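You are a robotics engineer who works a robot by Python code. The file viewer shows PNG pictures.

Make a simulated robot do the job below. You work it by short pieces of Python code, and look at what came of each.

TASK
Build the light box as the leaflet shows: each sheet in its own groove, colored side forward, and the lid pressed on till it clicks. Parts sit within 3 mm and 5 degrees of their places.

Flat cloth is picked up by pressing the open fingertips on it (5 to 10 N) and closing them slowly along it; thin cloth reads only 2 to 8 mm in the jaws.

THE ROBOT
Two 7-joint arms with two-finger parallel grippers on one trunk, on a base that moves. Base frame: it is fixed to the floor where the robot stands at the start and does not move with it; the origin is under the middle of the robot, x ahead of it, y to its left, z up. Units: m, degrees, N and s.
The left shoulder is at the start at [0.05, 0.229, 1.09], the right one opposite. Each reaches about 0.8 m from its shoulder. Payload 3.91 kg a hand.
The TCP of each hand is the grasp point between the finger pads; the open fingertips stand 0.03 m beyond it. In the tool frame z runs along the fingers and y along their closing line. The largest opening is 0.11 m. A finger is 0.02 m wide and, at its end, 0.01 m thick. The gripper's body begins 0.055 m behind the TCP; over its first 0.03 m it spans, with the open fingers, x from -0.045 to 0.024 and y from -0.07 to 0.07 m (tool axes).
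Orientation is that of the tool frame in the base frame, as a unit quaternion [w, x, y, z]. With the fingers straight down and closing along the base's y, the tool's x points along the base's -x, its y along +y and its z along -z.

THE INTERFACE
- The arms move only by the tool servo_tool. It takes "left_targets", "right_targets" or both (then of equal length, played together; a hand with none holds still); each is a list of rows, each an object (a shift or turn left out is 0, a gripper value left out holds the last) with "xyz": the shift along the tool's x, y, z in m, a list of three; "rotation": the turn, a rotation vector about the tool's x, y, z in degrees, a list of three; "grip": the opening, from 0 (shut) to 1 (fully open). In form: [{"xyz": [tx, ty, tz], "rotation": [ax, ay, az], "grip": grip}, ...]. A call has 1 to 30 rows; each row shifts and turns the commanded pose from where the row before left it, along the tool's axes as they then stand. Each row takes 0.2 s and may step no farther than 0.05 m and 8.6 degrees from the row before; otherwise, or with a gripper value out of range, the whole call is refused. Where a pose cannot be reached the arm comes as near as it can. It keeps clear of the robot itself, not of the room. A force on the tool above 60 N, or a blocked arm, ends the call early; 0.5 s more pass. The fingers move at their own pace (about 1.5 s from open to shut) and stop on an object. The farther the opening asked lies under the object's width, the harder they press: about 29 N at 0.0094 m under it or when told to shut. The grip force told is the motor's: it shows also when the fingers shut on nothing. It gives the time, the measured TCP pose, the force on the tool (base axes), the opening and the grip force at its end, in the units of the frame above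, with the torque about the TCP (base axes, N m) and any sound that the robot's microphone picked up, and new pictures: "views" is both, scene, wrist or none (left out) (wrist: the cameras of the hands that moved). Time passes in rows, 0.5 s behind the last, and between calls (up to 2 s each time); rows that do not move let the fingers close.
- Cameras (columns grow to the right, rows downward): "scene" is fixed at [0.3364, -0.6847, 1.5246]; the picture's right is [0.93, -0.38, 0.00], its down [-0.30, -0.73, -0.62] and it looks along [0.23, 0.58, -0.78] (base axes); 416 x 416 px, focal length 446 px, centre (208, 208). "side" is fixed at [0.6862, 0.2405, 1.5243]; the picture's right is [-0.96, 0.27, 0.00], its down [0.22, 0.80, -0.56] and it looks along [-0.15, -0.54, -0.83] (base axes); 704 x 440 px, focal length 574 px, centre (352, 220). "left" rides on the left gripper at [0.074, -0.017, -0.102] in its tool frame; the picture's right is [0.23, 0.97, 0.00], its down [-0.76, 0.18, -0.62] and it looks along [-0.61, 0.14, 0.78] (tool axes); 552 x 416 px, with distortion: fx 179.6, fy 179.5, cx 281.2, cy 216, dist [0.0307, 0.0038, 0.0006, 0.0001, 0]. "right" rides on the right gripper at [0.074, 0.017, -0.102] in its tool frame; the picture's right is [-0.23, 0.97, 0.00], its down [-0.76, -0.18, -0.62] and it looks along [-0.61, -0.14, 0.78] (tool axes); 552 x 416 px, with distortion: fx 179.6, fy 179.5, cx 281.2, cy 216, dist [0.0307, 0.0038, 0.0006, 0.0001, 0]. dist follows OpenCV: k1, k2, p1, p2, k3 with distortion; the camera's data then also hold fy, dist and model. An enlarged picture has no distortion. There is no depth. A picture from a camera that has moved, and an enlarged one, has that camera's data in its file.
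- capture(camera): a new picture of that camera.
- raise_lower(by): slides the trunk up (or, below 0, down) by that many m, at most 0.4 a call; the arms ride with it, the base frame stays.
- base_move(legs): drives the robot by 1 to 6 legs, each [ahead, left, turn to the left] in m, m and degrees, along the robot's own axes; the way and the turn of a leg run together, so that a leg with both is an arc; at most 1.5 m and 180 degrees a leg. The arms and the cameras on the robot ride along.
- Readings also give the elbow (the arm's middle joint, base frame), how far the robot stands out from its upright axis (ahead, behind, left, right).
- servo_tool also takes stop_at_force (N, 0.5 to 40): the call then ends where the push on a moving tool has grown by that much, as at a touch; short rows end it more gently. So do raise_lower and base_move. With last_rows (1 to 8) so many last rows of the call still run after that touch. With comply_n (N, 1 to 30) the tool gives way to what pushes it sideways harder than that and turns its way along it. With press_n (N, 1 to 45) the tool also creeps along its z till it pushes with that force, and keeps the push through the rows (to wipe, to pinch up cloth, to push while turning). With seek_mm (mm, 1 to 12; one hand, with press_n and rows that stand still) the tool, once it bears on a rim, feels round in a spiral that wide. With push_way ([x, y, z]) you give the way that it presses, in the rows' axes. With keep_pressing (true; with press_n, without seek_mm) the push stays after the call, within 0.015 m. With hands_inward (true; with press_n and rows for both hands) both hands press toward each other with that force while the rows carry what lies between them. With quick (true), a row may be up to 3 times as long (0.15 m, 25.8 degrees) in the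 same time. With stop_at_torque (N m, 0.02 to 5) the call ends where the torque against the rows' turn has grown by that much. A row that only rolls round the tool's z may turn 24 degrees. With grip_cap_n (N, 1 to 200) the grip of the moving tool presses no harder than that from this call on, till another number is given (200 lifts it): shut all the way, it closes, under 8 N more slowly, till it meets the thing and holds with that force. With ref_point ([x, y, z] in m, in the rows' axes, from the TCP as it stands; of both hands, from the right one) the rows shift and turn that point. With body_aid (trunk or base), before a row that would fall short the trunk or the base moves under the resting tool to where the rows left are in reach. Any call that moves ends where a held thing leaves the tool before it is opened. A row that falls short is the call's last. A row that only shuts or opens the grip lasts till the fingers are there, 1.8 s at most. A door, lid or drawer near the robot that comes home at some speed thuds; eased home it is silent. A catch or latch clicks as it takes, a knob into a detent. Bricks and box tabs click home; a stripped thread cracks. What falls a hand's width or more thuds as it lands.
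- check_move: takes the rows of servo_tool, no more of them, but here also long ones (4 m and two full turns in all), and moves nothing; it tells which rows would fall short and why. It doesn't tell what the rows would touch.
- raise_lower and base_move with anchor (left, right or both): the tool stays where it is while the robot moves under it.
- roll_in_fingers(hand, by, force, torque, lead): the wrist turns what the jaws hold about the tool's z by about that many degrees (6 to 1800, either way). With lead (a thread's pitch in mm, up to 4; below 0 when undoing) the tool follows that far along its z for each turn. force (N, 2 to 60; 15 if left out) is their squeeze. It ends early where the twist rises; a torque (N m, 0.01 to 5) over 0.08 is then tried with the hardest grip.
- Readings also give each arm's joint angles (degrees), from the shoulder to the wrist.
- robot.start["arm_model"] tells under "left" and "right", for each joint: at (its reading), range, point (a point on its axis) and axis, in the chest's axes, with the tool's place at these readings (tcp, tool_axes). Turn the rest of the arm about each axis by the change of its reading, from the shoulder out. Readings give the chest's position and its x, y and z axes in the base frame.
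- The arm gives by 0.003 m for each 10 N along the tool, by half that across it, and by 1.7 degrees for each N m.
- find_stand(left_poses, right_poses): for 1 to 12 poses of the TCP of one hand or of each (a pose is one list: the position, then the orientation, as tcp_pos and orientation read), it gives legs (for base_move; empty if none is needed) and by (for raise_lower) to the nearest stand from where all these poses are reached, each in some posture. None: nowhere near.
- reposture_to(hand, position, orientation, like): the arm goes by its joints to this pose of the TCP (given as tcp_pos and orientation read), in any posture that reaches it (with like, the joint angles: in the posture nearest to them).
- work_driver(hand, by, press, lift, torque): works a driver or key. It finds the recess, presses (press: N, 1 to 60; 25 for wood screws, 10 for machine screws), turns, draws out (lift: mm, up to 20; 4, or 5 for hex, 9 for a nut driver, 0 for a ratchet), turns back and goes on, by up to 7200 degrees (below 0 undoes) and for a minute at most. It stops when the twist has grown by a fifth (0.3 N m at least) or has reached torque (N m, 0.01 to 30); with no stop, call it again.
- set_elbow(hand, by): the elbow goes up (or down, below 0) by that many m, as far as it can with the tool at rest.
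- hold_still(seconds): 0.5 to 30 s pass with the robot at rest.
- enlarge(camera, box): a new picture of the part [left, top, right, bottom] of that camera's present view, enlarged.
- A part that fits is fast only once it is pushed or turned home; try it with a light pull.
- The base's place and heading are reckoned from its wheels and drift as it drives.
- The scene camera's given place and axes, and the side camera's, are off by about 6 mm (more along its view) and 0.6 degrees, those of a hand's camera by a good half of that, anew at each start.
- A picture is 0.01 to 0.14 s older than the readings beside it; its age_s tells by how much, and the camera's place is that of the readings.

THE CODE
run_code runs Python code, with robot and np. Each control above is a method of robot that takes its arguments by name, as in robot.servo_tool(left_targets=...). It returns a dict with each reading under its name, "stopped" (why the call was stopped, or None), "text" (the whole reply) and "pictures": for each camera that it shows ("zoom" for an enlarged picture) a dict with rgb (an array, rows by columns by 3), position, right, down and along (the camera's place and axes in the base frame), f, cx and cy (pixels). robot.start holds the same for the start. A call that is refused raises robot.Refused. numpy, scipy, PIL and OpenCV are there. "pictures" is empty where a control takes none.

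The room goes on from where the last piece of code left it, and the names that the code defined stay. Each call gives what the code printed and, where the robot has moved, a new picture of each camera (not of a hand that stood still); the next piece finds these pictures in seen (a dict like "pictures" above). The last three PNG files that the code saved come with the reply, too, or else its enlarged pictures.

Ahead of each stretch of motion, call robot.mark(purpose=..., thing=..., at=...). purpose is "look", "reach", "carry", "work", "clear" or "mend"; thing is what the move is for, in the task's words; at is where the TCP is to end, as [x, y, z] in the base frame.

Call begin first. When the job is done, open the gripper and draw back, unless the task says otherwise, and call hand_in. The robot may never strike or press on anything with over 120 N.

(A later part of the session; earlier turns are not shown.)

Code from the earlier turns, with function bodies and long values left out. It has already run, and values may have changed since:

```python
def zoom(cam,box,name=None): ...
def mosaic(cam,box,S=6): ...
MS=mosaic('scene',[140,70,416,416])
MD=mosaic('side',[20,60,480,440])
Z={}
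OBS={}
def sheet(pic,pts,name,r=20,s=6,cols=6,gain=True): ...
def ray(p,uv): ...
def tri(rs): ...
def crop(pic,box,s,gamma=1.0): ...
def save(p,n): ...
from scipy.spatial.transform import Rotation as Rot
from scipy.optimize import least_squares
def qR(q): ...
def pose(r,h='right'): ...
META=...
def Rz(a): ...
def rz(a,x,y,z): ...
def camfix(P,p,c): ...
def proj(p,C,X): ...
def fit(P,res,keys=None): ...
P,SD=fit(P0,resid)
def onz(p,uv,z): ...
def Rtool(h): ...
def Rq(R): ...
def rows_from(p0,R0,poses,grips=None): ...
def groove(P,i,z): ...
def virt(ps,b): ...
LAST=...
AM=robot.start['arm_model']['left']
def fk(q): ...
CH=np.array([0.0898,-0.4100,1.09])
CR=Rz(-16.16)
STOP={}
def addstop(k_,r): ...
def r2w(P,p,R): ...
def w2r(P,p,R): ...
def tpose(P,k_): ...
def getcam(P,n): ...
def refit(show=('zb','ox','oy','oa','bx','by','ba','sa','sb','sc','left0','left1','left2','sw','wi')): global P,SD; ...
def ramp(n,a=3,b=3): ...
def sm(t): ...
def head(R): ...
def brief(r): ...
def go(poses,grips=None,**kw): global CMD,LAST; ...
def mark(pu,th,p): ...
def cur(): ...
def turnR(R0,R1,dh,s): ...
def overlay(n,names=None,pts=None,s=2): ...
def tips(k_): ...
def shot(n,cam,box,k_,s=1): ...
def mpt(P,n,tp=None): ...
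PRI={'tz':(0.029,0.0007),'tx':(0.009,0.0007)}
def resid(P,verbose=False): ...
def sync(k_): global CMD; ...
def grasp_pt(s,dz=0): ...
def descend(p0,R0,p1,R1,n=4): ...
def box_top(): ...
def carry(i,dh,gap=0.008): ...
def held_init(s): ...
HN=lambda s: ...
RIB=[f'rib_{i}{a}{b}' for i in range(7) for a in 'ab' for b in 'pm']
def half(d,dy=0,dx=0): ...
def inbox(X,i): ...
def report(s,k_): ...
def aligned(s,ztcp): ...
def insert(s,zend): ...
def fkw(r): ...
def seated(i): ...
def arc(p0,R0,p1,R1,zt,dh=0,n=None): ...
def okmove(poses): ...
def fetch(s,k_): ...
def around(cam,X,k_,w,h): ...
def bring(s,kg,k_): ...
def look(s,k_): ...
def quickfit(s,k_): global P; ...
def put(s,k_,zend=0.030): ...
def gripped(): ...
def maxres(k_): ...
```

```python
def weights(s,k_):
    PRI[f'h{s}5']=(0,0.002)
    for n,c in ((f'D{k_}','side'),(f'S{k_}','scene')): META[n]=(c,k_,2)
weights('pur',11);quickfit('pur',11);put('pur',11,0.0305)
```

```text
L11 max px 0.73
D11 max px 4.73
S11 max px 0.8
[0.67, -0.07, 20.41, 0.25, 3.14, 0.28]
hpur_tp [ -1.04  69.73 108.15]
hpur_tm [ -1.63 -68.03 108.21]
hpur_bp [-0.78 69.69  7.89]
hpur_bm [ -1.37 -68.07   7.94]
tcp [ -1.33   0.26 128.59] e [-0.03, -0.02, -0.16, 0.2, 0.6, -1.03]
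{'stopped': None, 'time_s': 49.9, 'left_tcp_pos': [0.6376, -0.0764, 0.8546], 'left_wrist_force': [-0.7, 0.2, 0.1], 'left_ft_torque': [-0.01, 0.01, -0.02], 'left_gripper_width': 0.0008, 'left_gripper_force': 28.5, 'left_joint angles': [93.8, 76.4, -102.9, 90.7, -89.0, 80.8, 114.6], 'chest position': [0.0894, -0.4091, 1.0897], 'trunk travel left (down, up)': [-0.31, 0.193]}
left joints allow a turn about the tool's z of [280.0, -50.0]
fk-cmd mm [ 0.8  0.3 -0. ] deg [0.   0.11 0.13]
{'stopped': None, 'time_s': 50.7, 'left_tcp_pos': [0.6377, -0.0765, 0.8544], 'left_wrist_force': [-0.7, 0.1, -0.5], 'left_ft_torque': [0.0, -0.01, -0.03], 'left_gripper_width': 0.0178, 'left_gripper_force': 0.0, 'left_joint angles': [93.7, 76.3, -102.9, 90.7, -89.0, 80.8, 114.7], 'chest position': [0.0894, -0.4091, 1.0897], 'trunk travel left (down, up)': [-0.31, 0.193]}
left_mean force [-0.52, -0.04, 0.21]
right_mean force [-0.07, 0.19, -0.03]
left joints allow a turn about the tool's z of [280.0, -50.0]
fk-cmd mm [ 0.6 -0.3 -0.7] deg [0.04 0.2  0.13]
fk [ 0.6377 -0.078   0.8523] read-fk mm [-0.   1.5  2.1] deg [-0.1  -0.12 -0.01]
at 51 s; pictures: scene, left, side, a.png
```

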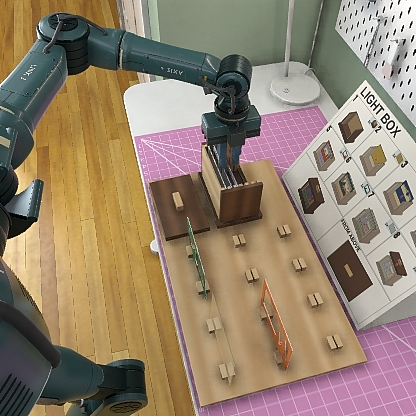

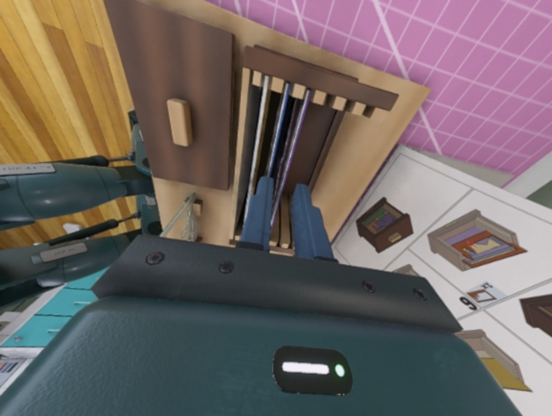

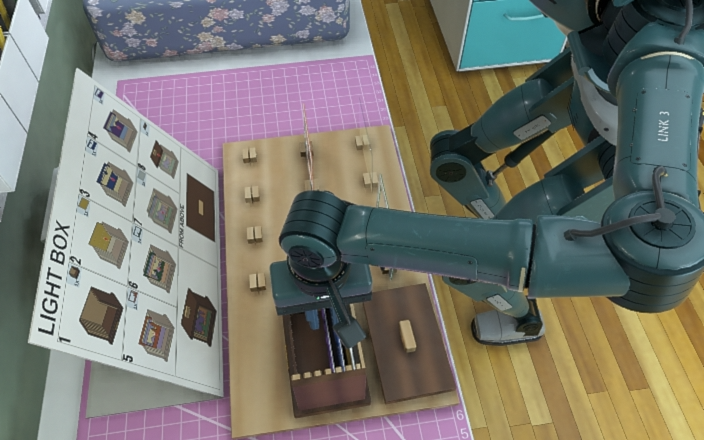

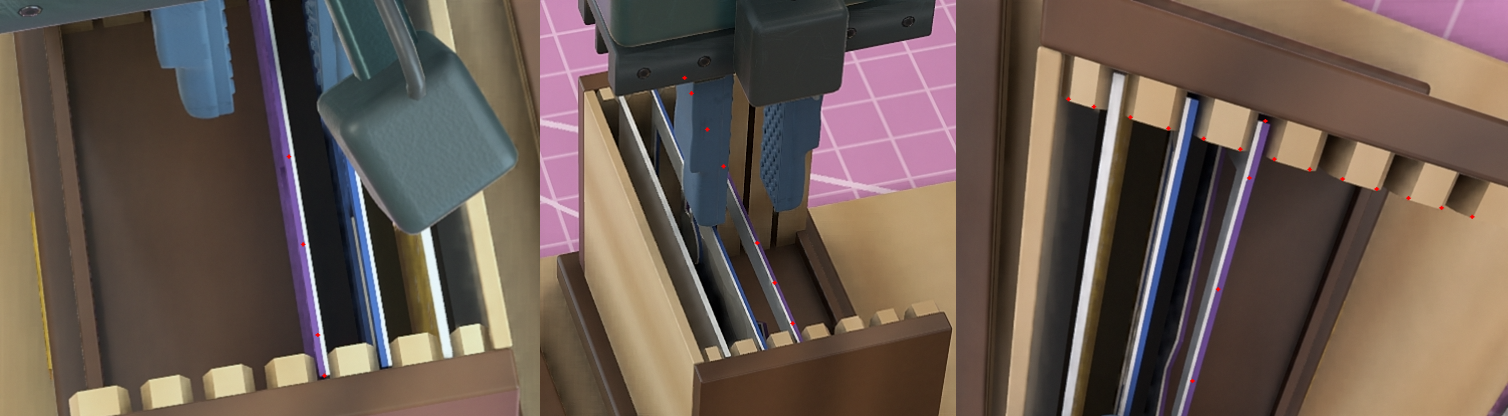

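```python
sync(12);fetch('ora',13)
if 13 in STOP and gripped(): bring('ora',13,14)
```

```text
every row is in reach
{'stopped': None, 'time_s': 54.6, 'left_tcp_pos': [0.5841, -0.4232, 0.8244], 'left_wrist_force': [0.0, -0.2, 0.6], 'left_ft_torque': [-0.03, 0.0, -0.04], 'left_gripper_width': 0.001, 'left_gripper_force': 28.5, 'left_joint angles': [90.5, 30.8, -104.3, 93.3, -90.7, 76.1, 161.6], 'chest position': [0.0894, -0.4091, 1.09], 'trunk travel left (down, up)': [-0.31, 0.193]}
left joints allow a turn about the tool's z of [330.0, -10.0]
fk-cmd mm [ 0.3 -0.5 -0.9] deg [ 0.2  -0.27  0.11]
fk [ 0.5841 -0.4251  0.8239] read-fk mm [-0.   1.9  0.5] deg [-0.05  0.1   0.08]
every row is in reach
{'stopped': None, 'time_s': 60.6, 'left_tcp_pos': [0.65, -0.0779, 0.951], 'left_wrist_force': [0.1, 0.5, 0.8], 'left_ft_torque': [-0.01, -0.02, 0.01], 'left_gripper_width': 0.0009, 'left_gripper_force': 29.3, 'left_joint angles': [99.7, 74.3, -93.1, 87.1, -87.5, 96.5, -66.5], 'chest position': [0.0894, -0.4091, 1.0894], 'trunk travel left (down, up)': [-0.31, 0.193]}
left joints allow a turn about the tool's z of [100.0, -230.0]
fk-cmd mm [ 0.5 -0.  -0.8] deg [-0.1   0.21  0.27]
fk [ 0.6506 -0.0784  0.9491] read-fk mm [-0.6  0.5  1.9] deg [-0.13  0.05 -0.13]
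at 61 s; pictures: scene, left, side, a.png, b.png
```

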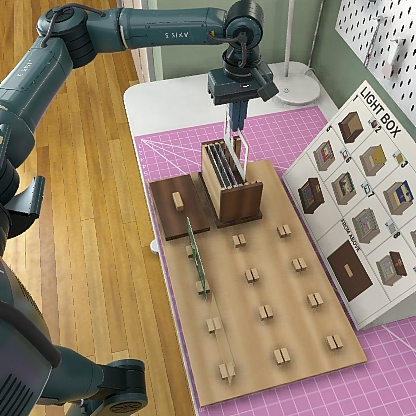

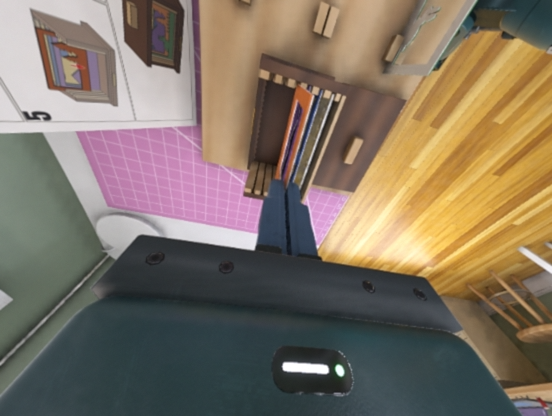

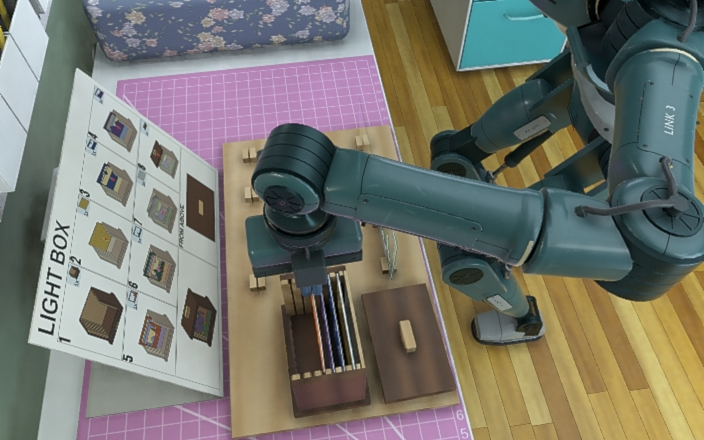

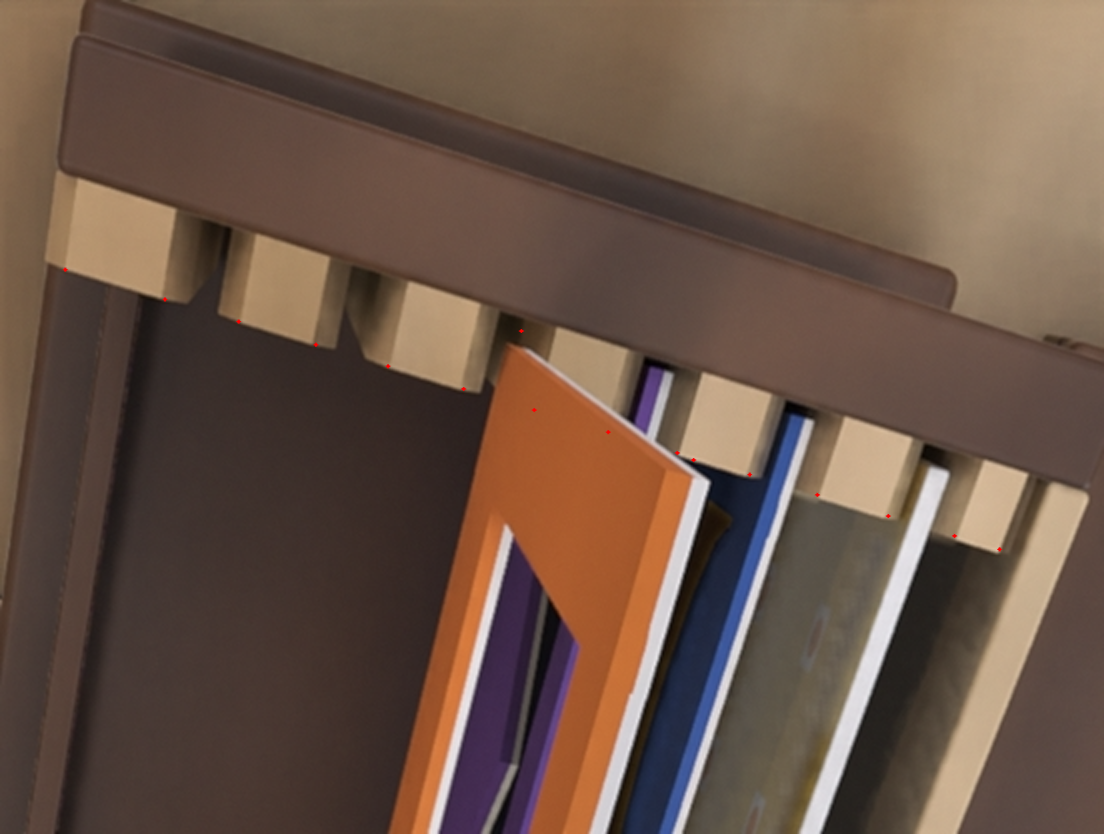

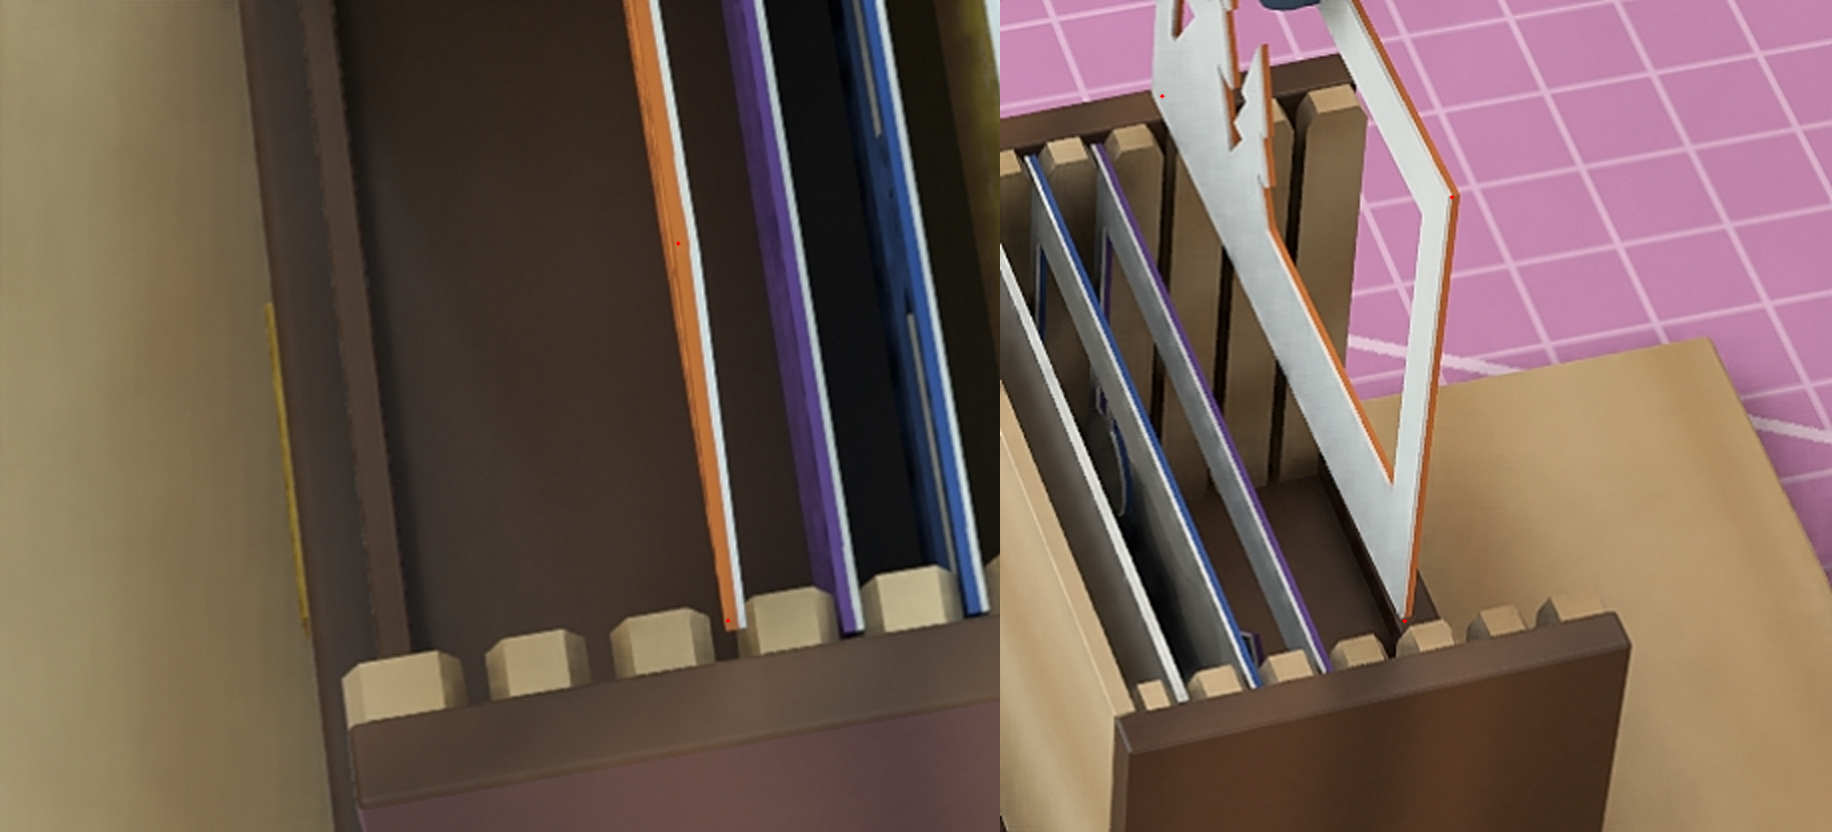

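```python
OBS['L14']=half(dict(hora_bp=(520,347),hora_tp=(689,475),rib_6bm=(63,269),rib_6am=(161,298),rib_5bm=(235,321),rib_5am=(312,344),rib_4bm=(385,365),rib_4am=(459,388),rib_2am=(747,475),rib_1bm=(816,495),rib_1am=(887,517),rib_0bm=(953,537),rib_0am=(998,551)))
OBS['D14']=half(dict(hora_bm=(735,630)))
OBS['S14']=half(dict(hora_bp=(1406,621),hora_tp=(1454,196)),0,1000)
weights('ora',14);quickfit('ora',14)
if maxres(14)<5: put('ora',14,0.0305)
```

```text
L14 max px 0.99
D14 max px 0.8
S14 max px 2.74
[-0.59, -0.0, 18.96, -1.82, -4.34, -0.12]
hora_tp [  0.42 -68.28 107.65]
hora_tm [ -0.22  69.48 107.87]
hora_bp [ -0.16 -68.13   7.39]
hora_bm [-0.8  69.63  7.61]
tcp [  0.17   0.06 126.73] e [-0.25, -0.01, -0.31, 0.14, 0.35, 0.55]
{'stopped': None, 'time_s': 65.2, 'left_tcp_pos': [0.6486, -0.0767, 0.854], 'left_wrist_force': [-0.5, 0.1, 0.0], 'left_ft_torque': [-0.01, -0.01, 0.02], 'left_gripper_width': 0.0009, 'left_gripper_force': 28.8, 'left_joint angles': [88.4, 74.6, -96.4, 87.7, -89.9, 81.8, -66.8], 'chest position': [0.0894, -0.4091, 1.0894], 'trunk travel left (down, up)': [-0.31, 0.193]}
left joints allow a turn about the tool's z of [100.0, -230.0]
fk-cmd mm [ 0.  -0.4 -0.8] deg [-0.05 -0.04 -0.25]
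{'stopped': None, 'time_s': 66.0, 'left_tcp_pos': [0.6486, -0.0767, 0.8539], 'left_wrist_force': [-1.0, 0.7, -0.1], 'left_ft_torque': [-0.01, -0.01, -0.02], 'left_gripper_width': 0.0179, 'left_gripper_force': 0.0, 'left_joint angles': [88.4, 74.6, -96.4, 87.7, -89.9, 81.8, -66.8], 'chest position': [0.0894, -0.4091, 1.0894], 'trunk travel left (down, up)': [-0.31, 0.193]}
left_mean force [0.43, 0.1, -0.21]
right_mean force [-0.01, -0.17, -0.02]
left joints allow a turn about the tool's z of [100.0, -230.0]
fk-cmd mm [ 0.  -0.4 -0.8] deg [-0.05 -0.04 -0.25]
fk [ 0.6499 -0.0792  0.8521] read-fk mm [-1.3  2.5  1.8] deg [ 0.14 -0.03  0.07]
at 66 s; pictures: scene, left, side, a.png
```

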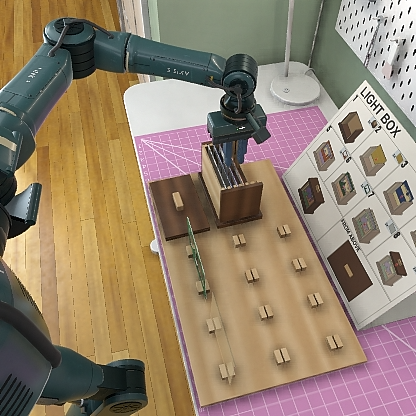

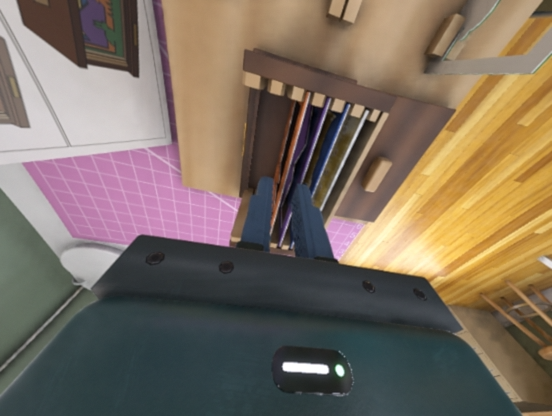

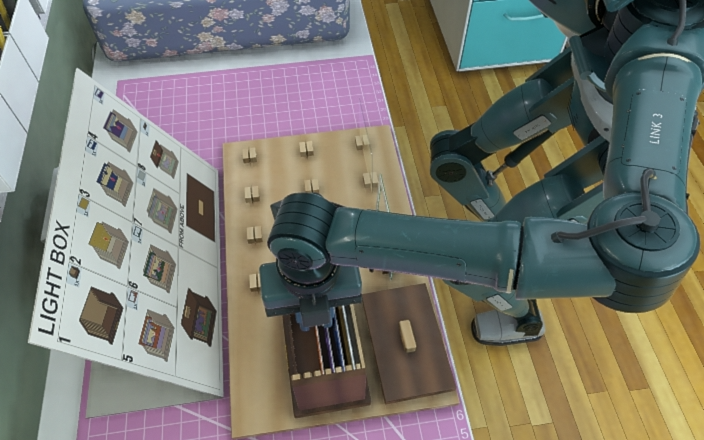

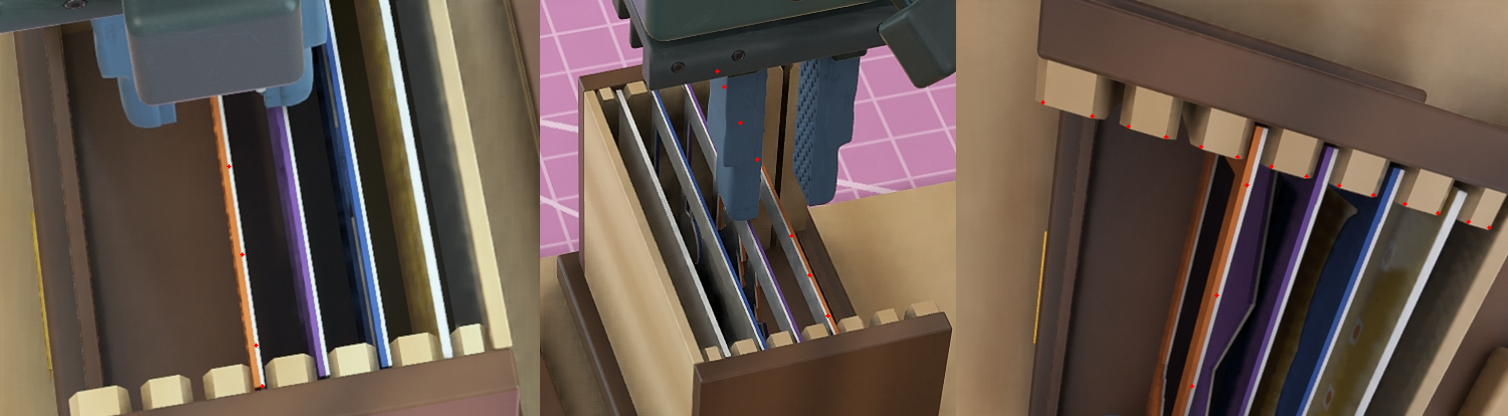

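```python
sync(15);fetch('gre',16)
if 16 in STOP and gripped(): bring('gre',16,17)
```

```text
every row is in reach
{'stopped': None, 'time_s': 69.3, 'left_tcp_pos': [0.5019, -0.2377, 0.8266], 'left_wrist_force': [-0.1, 0.1, 0.8], 'left_ft_torque': [0.01, 0.01, 0.02], 'left_gripper_width': 0.0012, 'left_gripper_force': 28.7, 'left_joint angles': [85.3, 70.3, -100.9, 126.2, -100.6, 78.7, -23.8], 'chest position': [0.0892, -0.4088, 1.0911], 'trunk travel left (down, up)': [-0.31, 0.193]}
left joints allow a turn about the tool's z of [140.0, -190.0]
fk-cmd mm [ 0.4 -1.3 -0.8] deg [ 0.08 -0.1   0.16]
fk [ 0.502  -0.2391  0.824 ] read-fk mm [-0.1  1.4  2.6] deg [ 0.06 -0.24  0.03]
every row is in reach
{'stopped': None, 'time_s': 75.3, 'left_tcp_pos': [0.664, -0.079, 0.9506], 'left_wrist_force': [-0.3, -0.7, -0.3], 'left_ft_torque': [0.02, -0.02, 0.01], 'left_gripper_width': 0.0011, 'left_gripper_force': 29.3, 'left_joint angles': [100.3, 71.8, -94.2, 83.3, -87.3, 95.9, 111.5], 'chest position': [0.0895, -0.4099, 1.0912], 'trunk travel left (down, up)': [-0.31, 0.193]}
left joints allow a turn about the tool's z of [280.0, -60.0]
fk-cmd mm [ 1.8 -0.7  1.2] deg [-0.15  0.05 -0.38]
fk [ 0.6647 -0.0803  0.9516] read-fk mm [-0.7  1.3 -1. ] deg [0.16 0.11 0.03]
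at 75 s; pictures: scene, left, side, a.png, b.png
```

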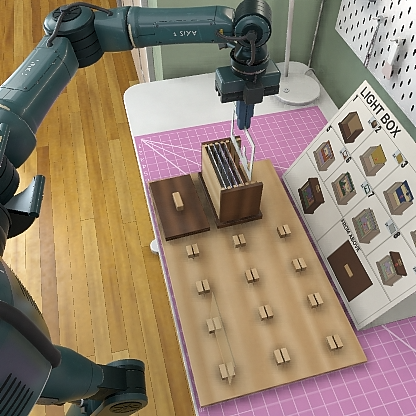

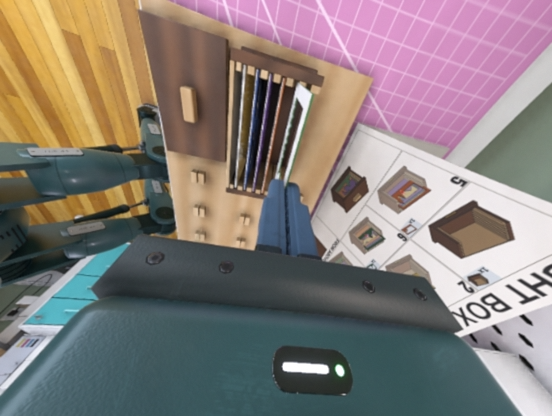

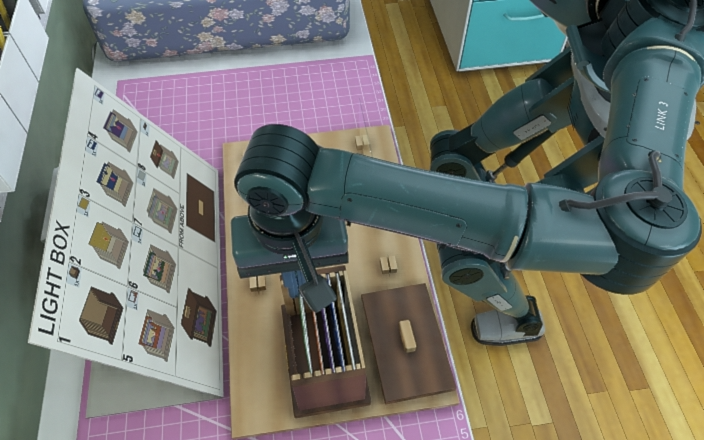

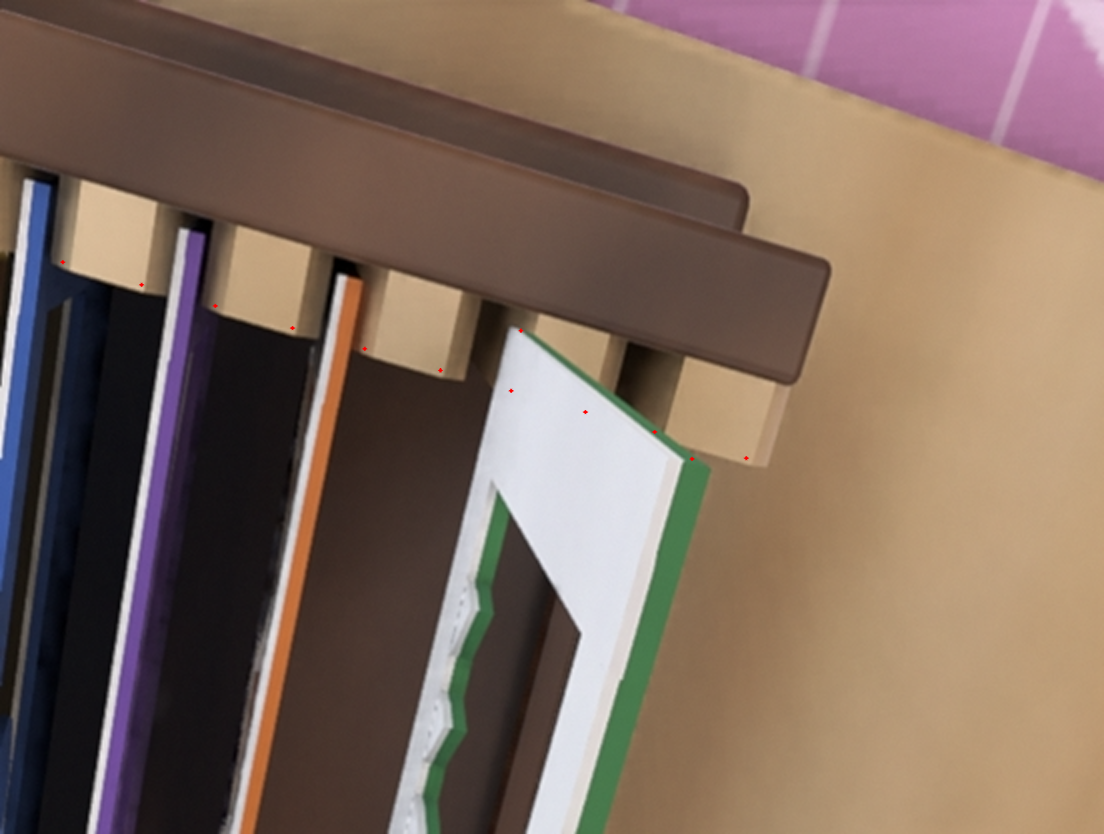

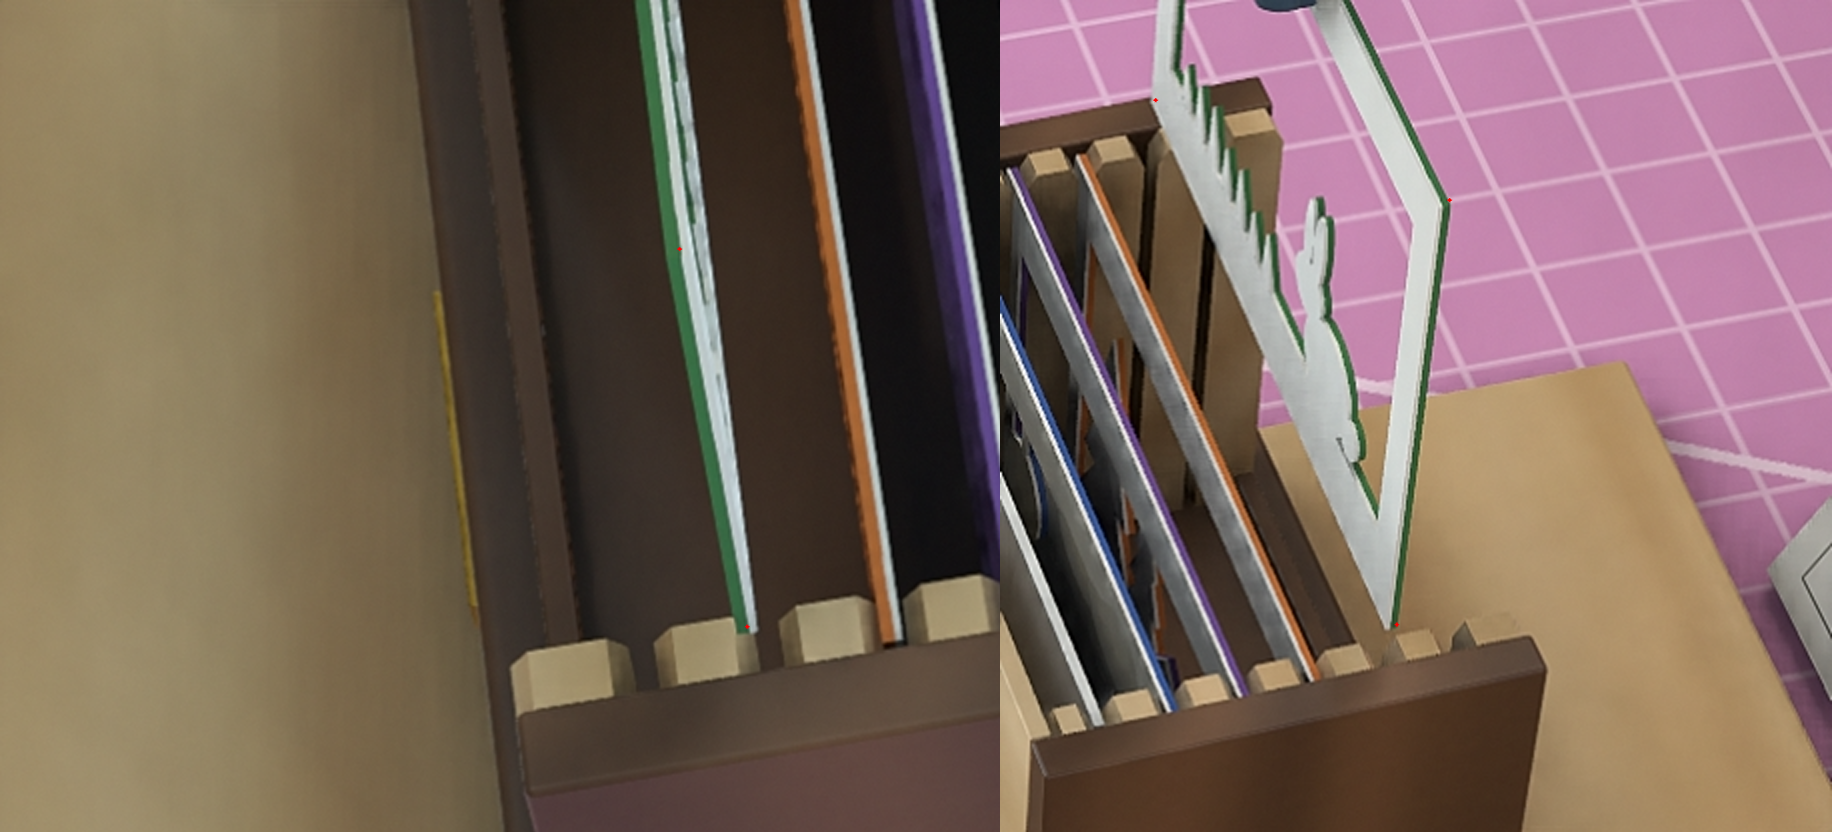

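```python
OBS['L17']=half(dict(hgre_bp=(521,328),hgre_tp=(689,461),rib_2ap=(63,268),rib_2bp=(142,291),rib_3ap=(216,312),rib_3bp=(293,334),rib_4ap=(366,355),rib_4bp=(442,377),rib_6bp=(749,465)))
OBS['D17']=half(dict(hgre_bp=(746,632),hgre_tp=(678,256)))
OBS['S17']=half(dict(hgre_bm=(1393,628),hgre_tm=(1443,205)),0,1000)
weights('gre',17);quickfit('gre',17)
if maxres(17)<5: put('gre',17,0.0305)
```

```text
L17 max px 0.98
D17 max px 1.93
S17 max px 1.95
[-0.14, -0.06, 20.48, -0.42, 2.66, 0.86]
hgre_tp [  2.    68.84 108.32]
hgre_tm [  0.96 -68.92 108.2 ]
hgre_bp [ 1.88 68.92  8.05]
hgre_bm [  0.84 -68.84   7.94]
tcp [  1.57   0.13 128.74] e [-0.09, 0.37, -0.25, 0.19, 0.36, -0.18]
{'stopped': None, 'time_s': 80.0, 'left_tcp_pos': [0.6638, -0.0801, 0.8531], 'left_wrist_force': [0.1, -0.5, 0.7], 'left_ft_torque': [0.03, -0.03, -0.03], 'left_gripper_width': 0.0011, 'left_gripper_force': 29.3, 'left_joint angles': [91.5, 72.0, -100.7, 83.9, -88.4, 80.8, 112.2], 'chest position': [0.0895, -0.4099, 1.0912], 'trunk travel left (down, up)': [-0.31, 0.193]}
left joints allow a turn about the tool's z of [280.0, -60.0]
fk-cmd mm [-0.  -0.5 -0.4] deg [ 0.01 -0.01  0.08]
{'stopped': None, 'time_s': 80.5, 'left_tcp_pos': [0.6637, -0.0801, 0.8529], 'left_wrist_force': [-0.3, 0.3, 0.0], 'left_ft_torque': [0.0, -0.01, 0.01], 'left_gripper_width': 0.0178, 'left_gripper_force': 0.0, 'left_joint angles': [91.5, 72.0, -100.7, 83.9, -88.4, 80.8, 112.2], 'chest position': [0.0895, -0.4099, 1.0912], 'trunk travel left (down, up)': [-0.31, 0.193]}
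left_mean force [-0.36, 0.06, -0.19]
right_mean force [0.2, 0.28, 0.18]
left joints allow a turn about the tool's z of [280.0, -60.0]
fk-cmd mm [-0.  -0.5 -0.4] deg [ 0.01 -0.01  0.08]
fk [ 0.663  -0.08    0.8525] read-fk mm [ 0.7 -0.1  0.4] deg [-0.02 -0.03 -0.07]
at 81 s; pictures: scene, left, side, a.png
```

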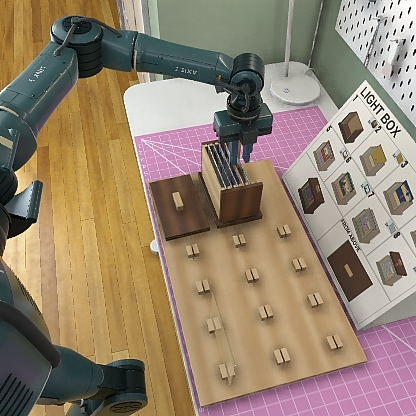

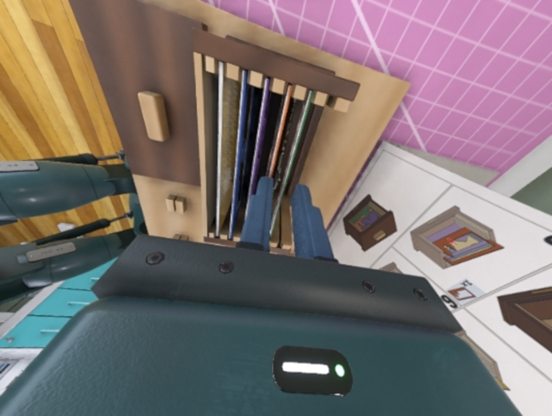

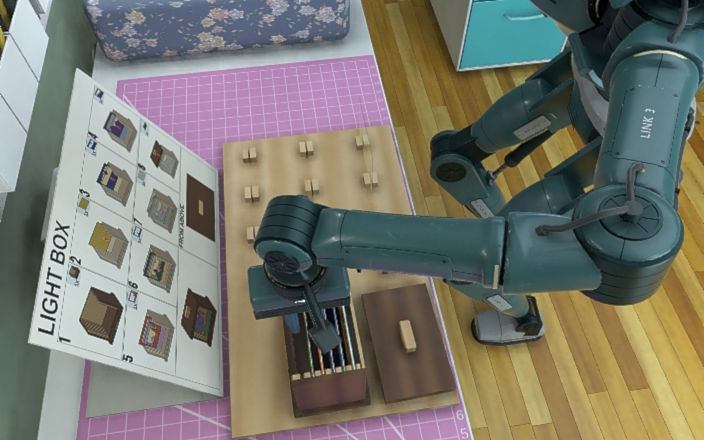

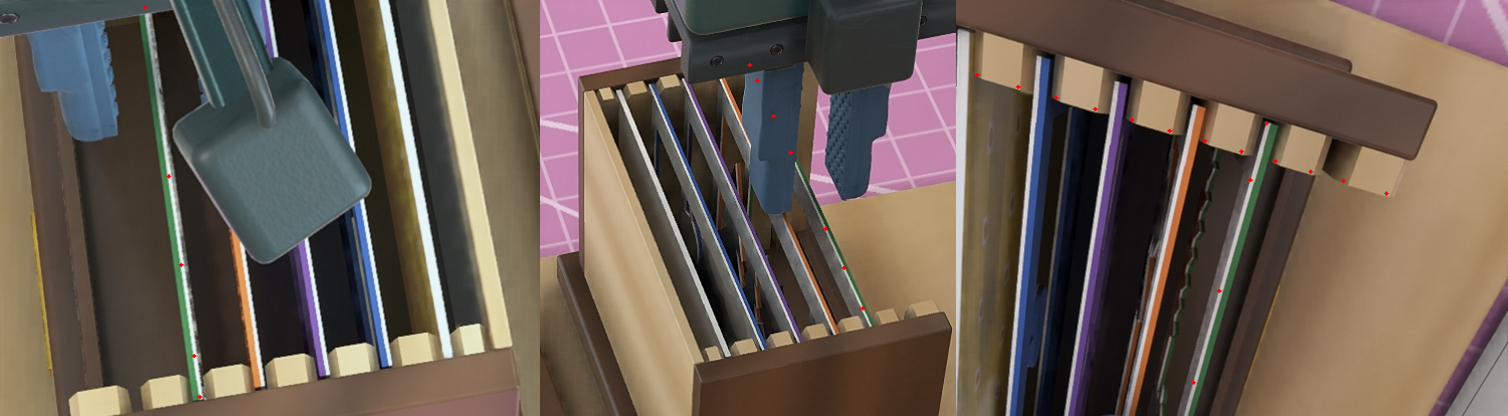

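```python
def elbow(q):
    p=np.array(AM['point'][3])
    for i in range(2,-1,-1):
        ax=np.array(AM['axis'][i]);ax/=np.linalg.norm(ax);c=np.array(AM['point'][i]);p=c+Rot.from_rotvec(ax*(q[i]-AM['at'][i]),degrees=True).as_matrix()@(p-c)
    return CH+CR@p
tg=w2r(P,grasp_pt('cle'),Rtool(82.6));q=np.array([90,35,-105,115,-95,76.])
for j7 in (182,178,174,171,168,165):
    def f(x):
        p,R=fk(list(x)+[j7]);return np.r_[(CH+CR@p-tg[0])*10,Rot.from_matrix(CR@R@tg[1].T).as_rotvec()]
    s_=least_squares(f,q);q=s_.x;print(j7,q.round(0),elbow(q),round(s_.cost,6))
sync(18);p0,R0=cur();okmove(arc(p0,R0,grasp_pt('cle'),Rtool(90+P['da']),0.882))
Z['KS']=crop(MS,[160,710,300,870],5);Z['KD']=crop(MD,[2230,1540,2430,1780],3.34);META['KS']=('scene',None,5);META['KD']=('side',None,5)
shot('KL','left',[110,80,202,149],18)
save(np.hstack([Z['KS']['rgb'][:800],Z['KD']['rgb'][:800]]),'a.png');save(overlay('KL'),'b.png')
```

```text
182 [ 103.   31. -120.  117.  -90.   65.] [ 0.5009 -0.1409  1.1437] 2.8e-05
178 [  73.   37.  -86.  116. -105.   91.] [ 0.4885 -0.1109  1.0161] 0.0
174 [  59.   34.  -69.  116. -112.  103.] [ 0.4683 -0.1166  0.957 ] 0.0
171 [  51.   31.  -61.  116. -117.  109.] [ 0.4538 -0.1251  0.9268] 0.0
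168 [  46.   28.  -55.  116. -122.  114.] [ 0.4403 -0.1349  0.9037] 0.0
165 [  42.   25.  -50.  116. -126.  118.] [ 0.4278 -0.1451  0.8854] 0.0
every row is in reach
at 81 s; pictures: scene, side, a.png, b.png
```

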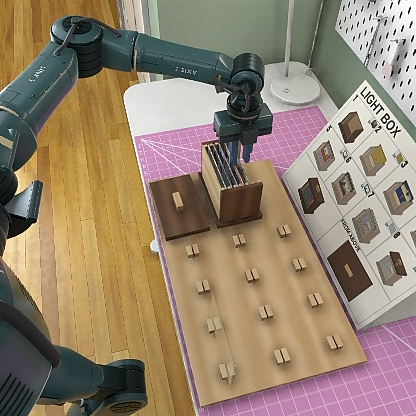

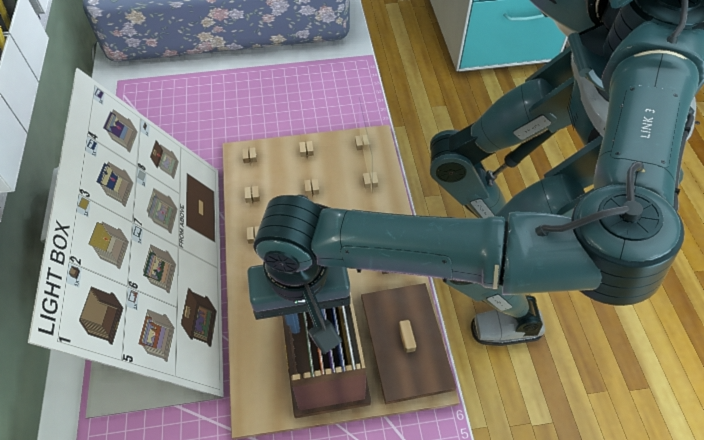

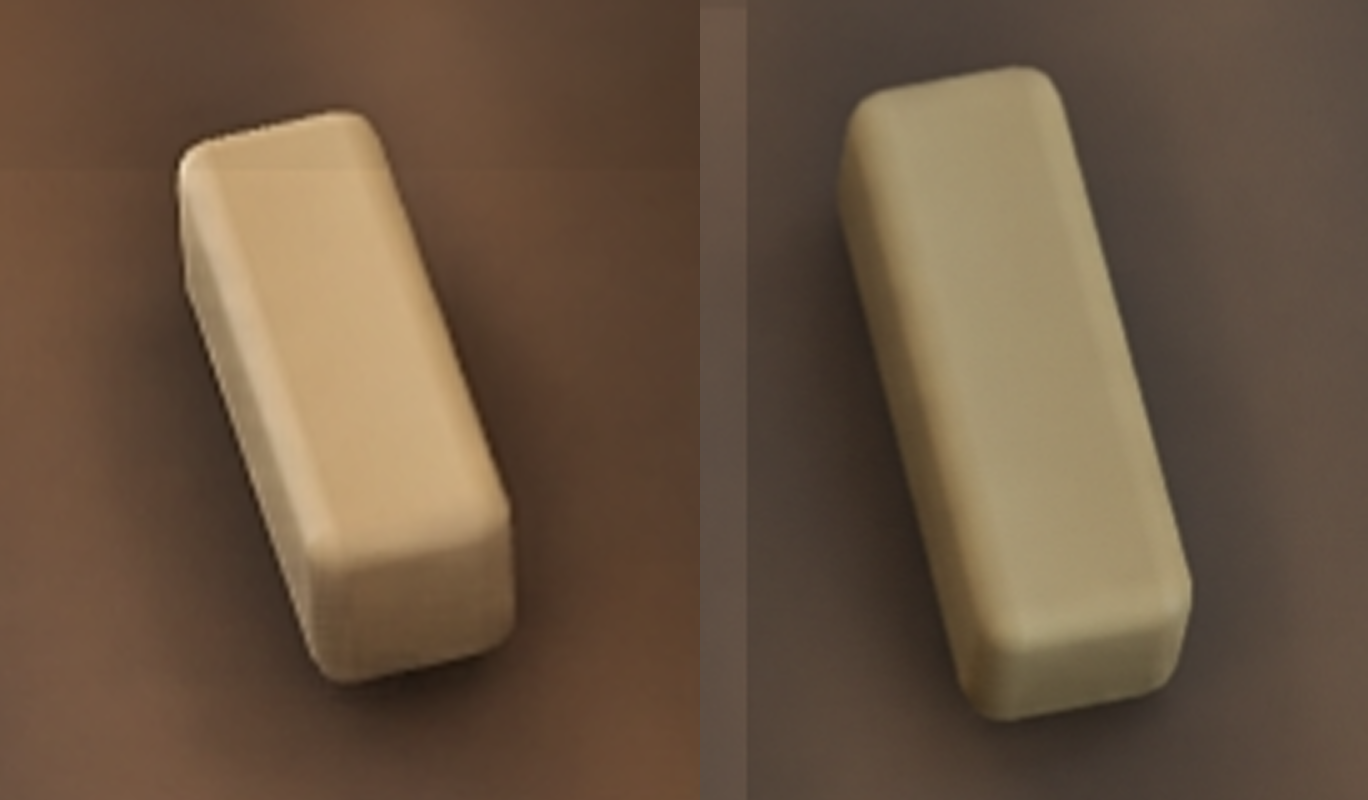

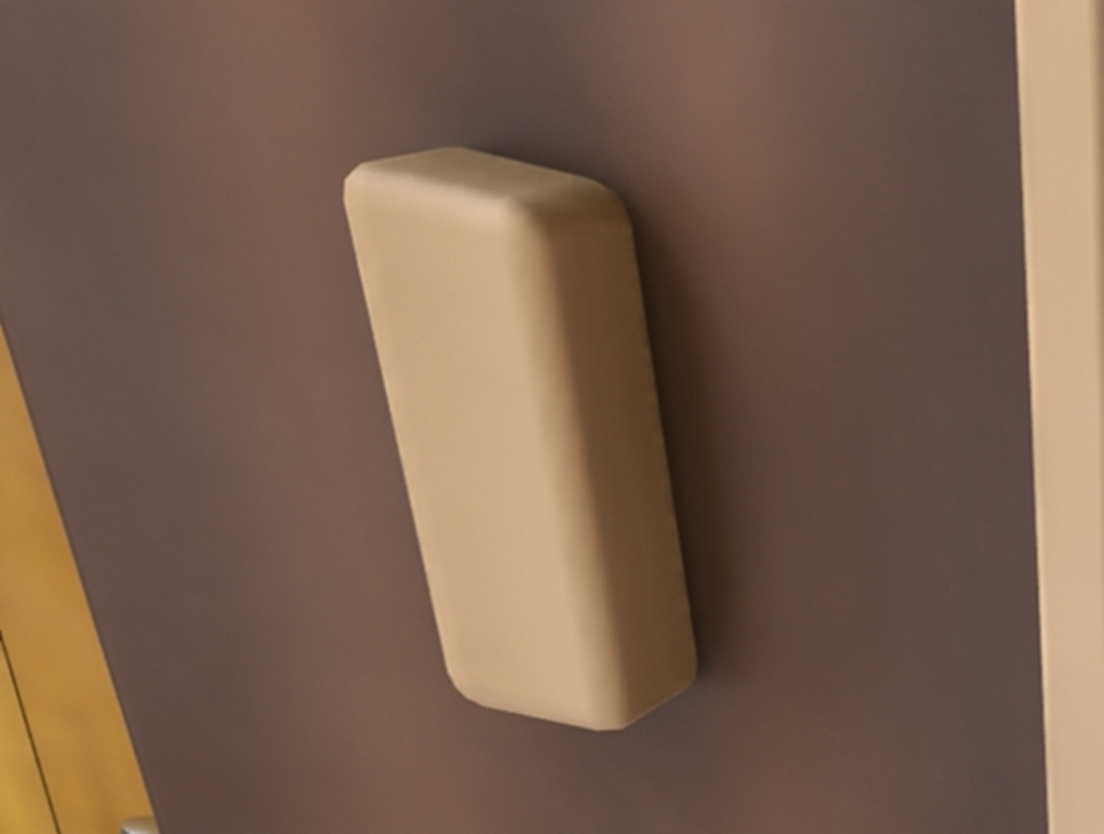

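```python
sync(18);p0,R0=cur();p1=grasp_pt('cle');R1=Rtool(270+P['da'])
T=np.r_[0,ramp(25),1,1];N=len(T);poses=[]
for j in range(N):
    q=p0+(p1-p0)*sm((j-0.5)/(N-4));z=p0[2]+(0.882-p0[2])*[0.4,0.8,1][min(j,2)];z+=(p1[2]-z)*sm((j-(N-6))/5);q[2]=z
    poses.append((q,turnR(R0,R1,-180+P['da']-P['ba'],T[j])))
poses.append((p1,R1))
print([(round(p[2]-p1[2],3),round(head(R),1)) for p,R in poses[-8:]])
if okmove(poses):
    mark('reach','clear sheet',p1);go(poses,[None]*2+[0.2]+[None]*(len(poses)-4)+[0]);addstop(19,LAST)
    if gripped(): bring('cle',19,20)
```

```text
[(np.float64(0.057), -76.7), (np.float64(0.057), -85.0), (np.float64(0.051), -91.1), (np.float64(0.037), -95.3), (np.float64(0.02), -97.3), (np.float64(0.006), -97.3), (np.float64(0.0), -97.3), (np.float64(0.0), -97.3)]
every row is in reach
{'stopped': None, 'time_s': 87.1, 'left_tcp_pos': [0.4799, -0.4092, 0.8252], 'left_wrist_force': [0.0, -1.1, 0.2], 'left_ft_torque': [-0.02, -0.01, -0.04], 'left_gripper_width': 0.0008, 'left_gripper_force': 29.0, 'left_joint angles': [88.0, 35.9, -101.9, 116.3, -97.2, 79.2, 0.5], 'chest position': [0.0885, -0.4088, 1.0888], 'trunk travel left (down, up)': [-0.31, 0.193]}
left joints allow a turn about the tool's z of [170.0, -170.0]
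fk-cmd mm [0.8 0.3 0.5] deg [0.17 0.12 0.33]
fk [ 0.4808 -0.4112  0.8253] read-fk mm [-0.9  2.  -0.1] deg [-0.    0.03 -0.15]
every row is in reach
{'stopped': None, 'time_s': 93.4, 'left_tcp_pos': [0.6775, -0.0787, 0.9509], 'left_wrist_force': [0.0, 0.7, 0.9], 'left_ft_torque': [0.02, -0.02, 0.0], 'left_gripper_width': 0.0008, 'left_gripper_force': 28.2, 'left_joint angles': [102.8, 69.5, -98.4, 79.7, -86.1, 94.4, 110.4], 'chest position': [0.0891, -0.4089, 1.0905], 'trunk travel left (down, up)': [-0.31, 0.193]}
left joints allow a turn about the tool's z of [280.0, -60.0]
fk-cmd mm [ 1.1  0.1 -2. ] deg [-0.12  0.12  0.02]
fk [ 0.6769 -0.0808  0.9492] read-fk mm [0.6 2.1 1.7] deg [ 0.04 -0.03 -0.05]
at 93 s; pictures: scene, left, side, a.png, b.png
```

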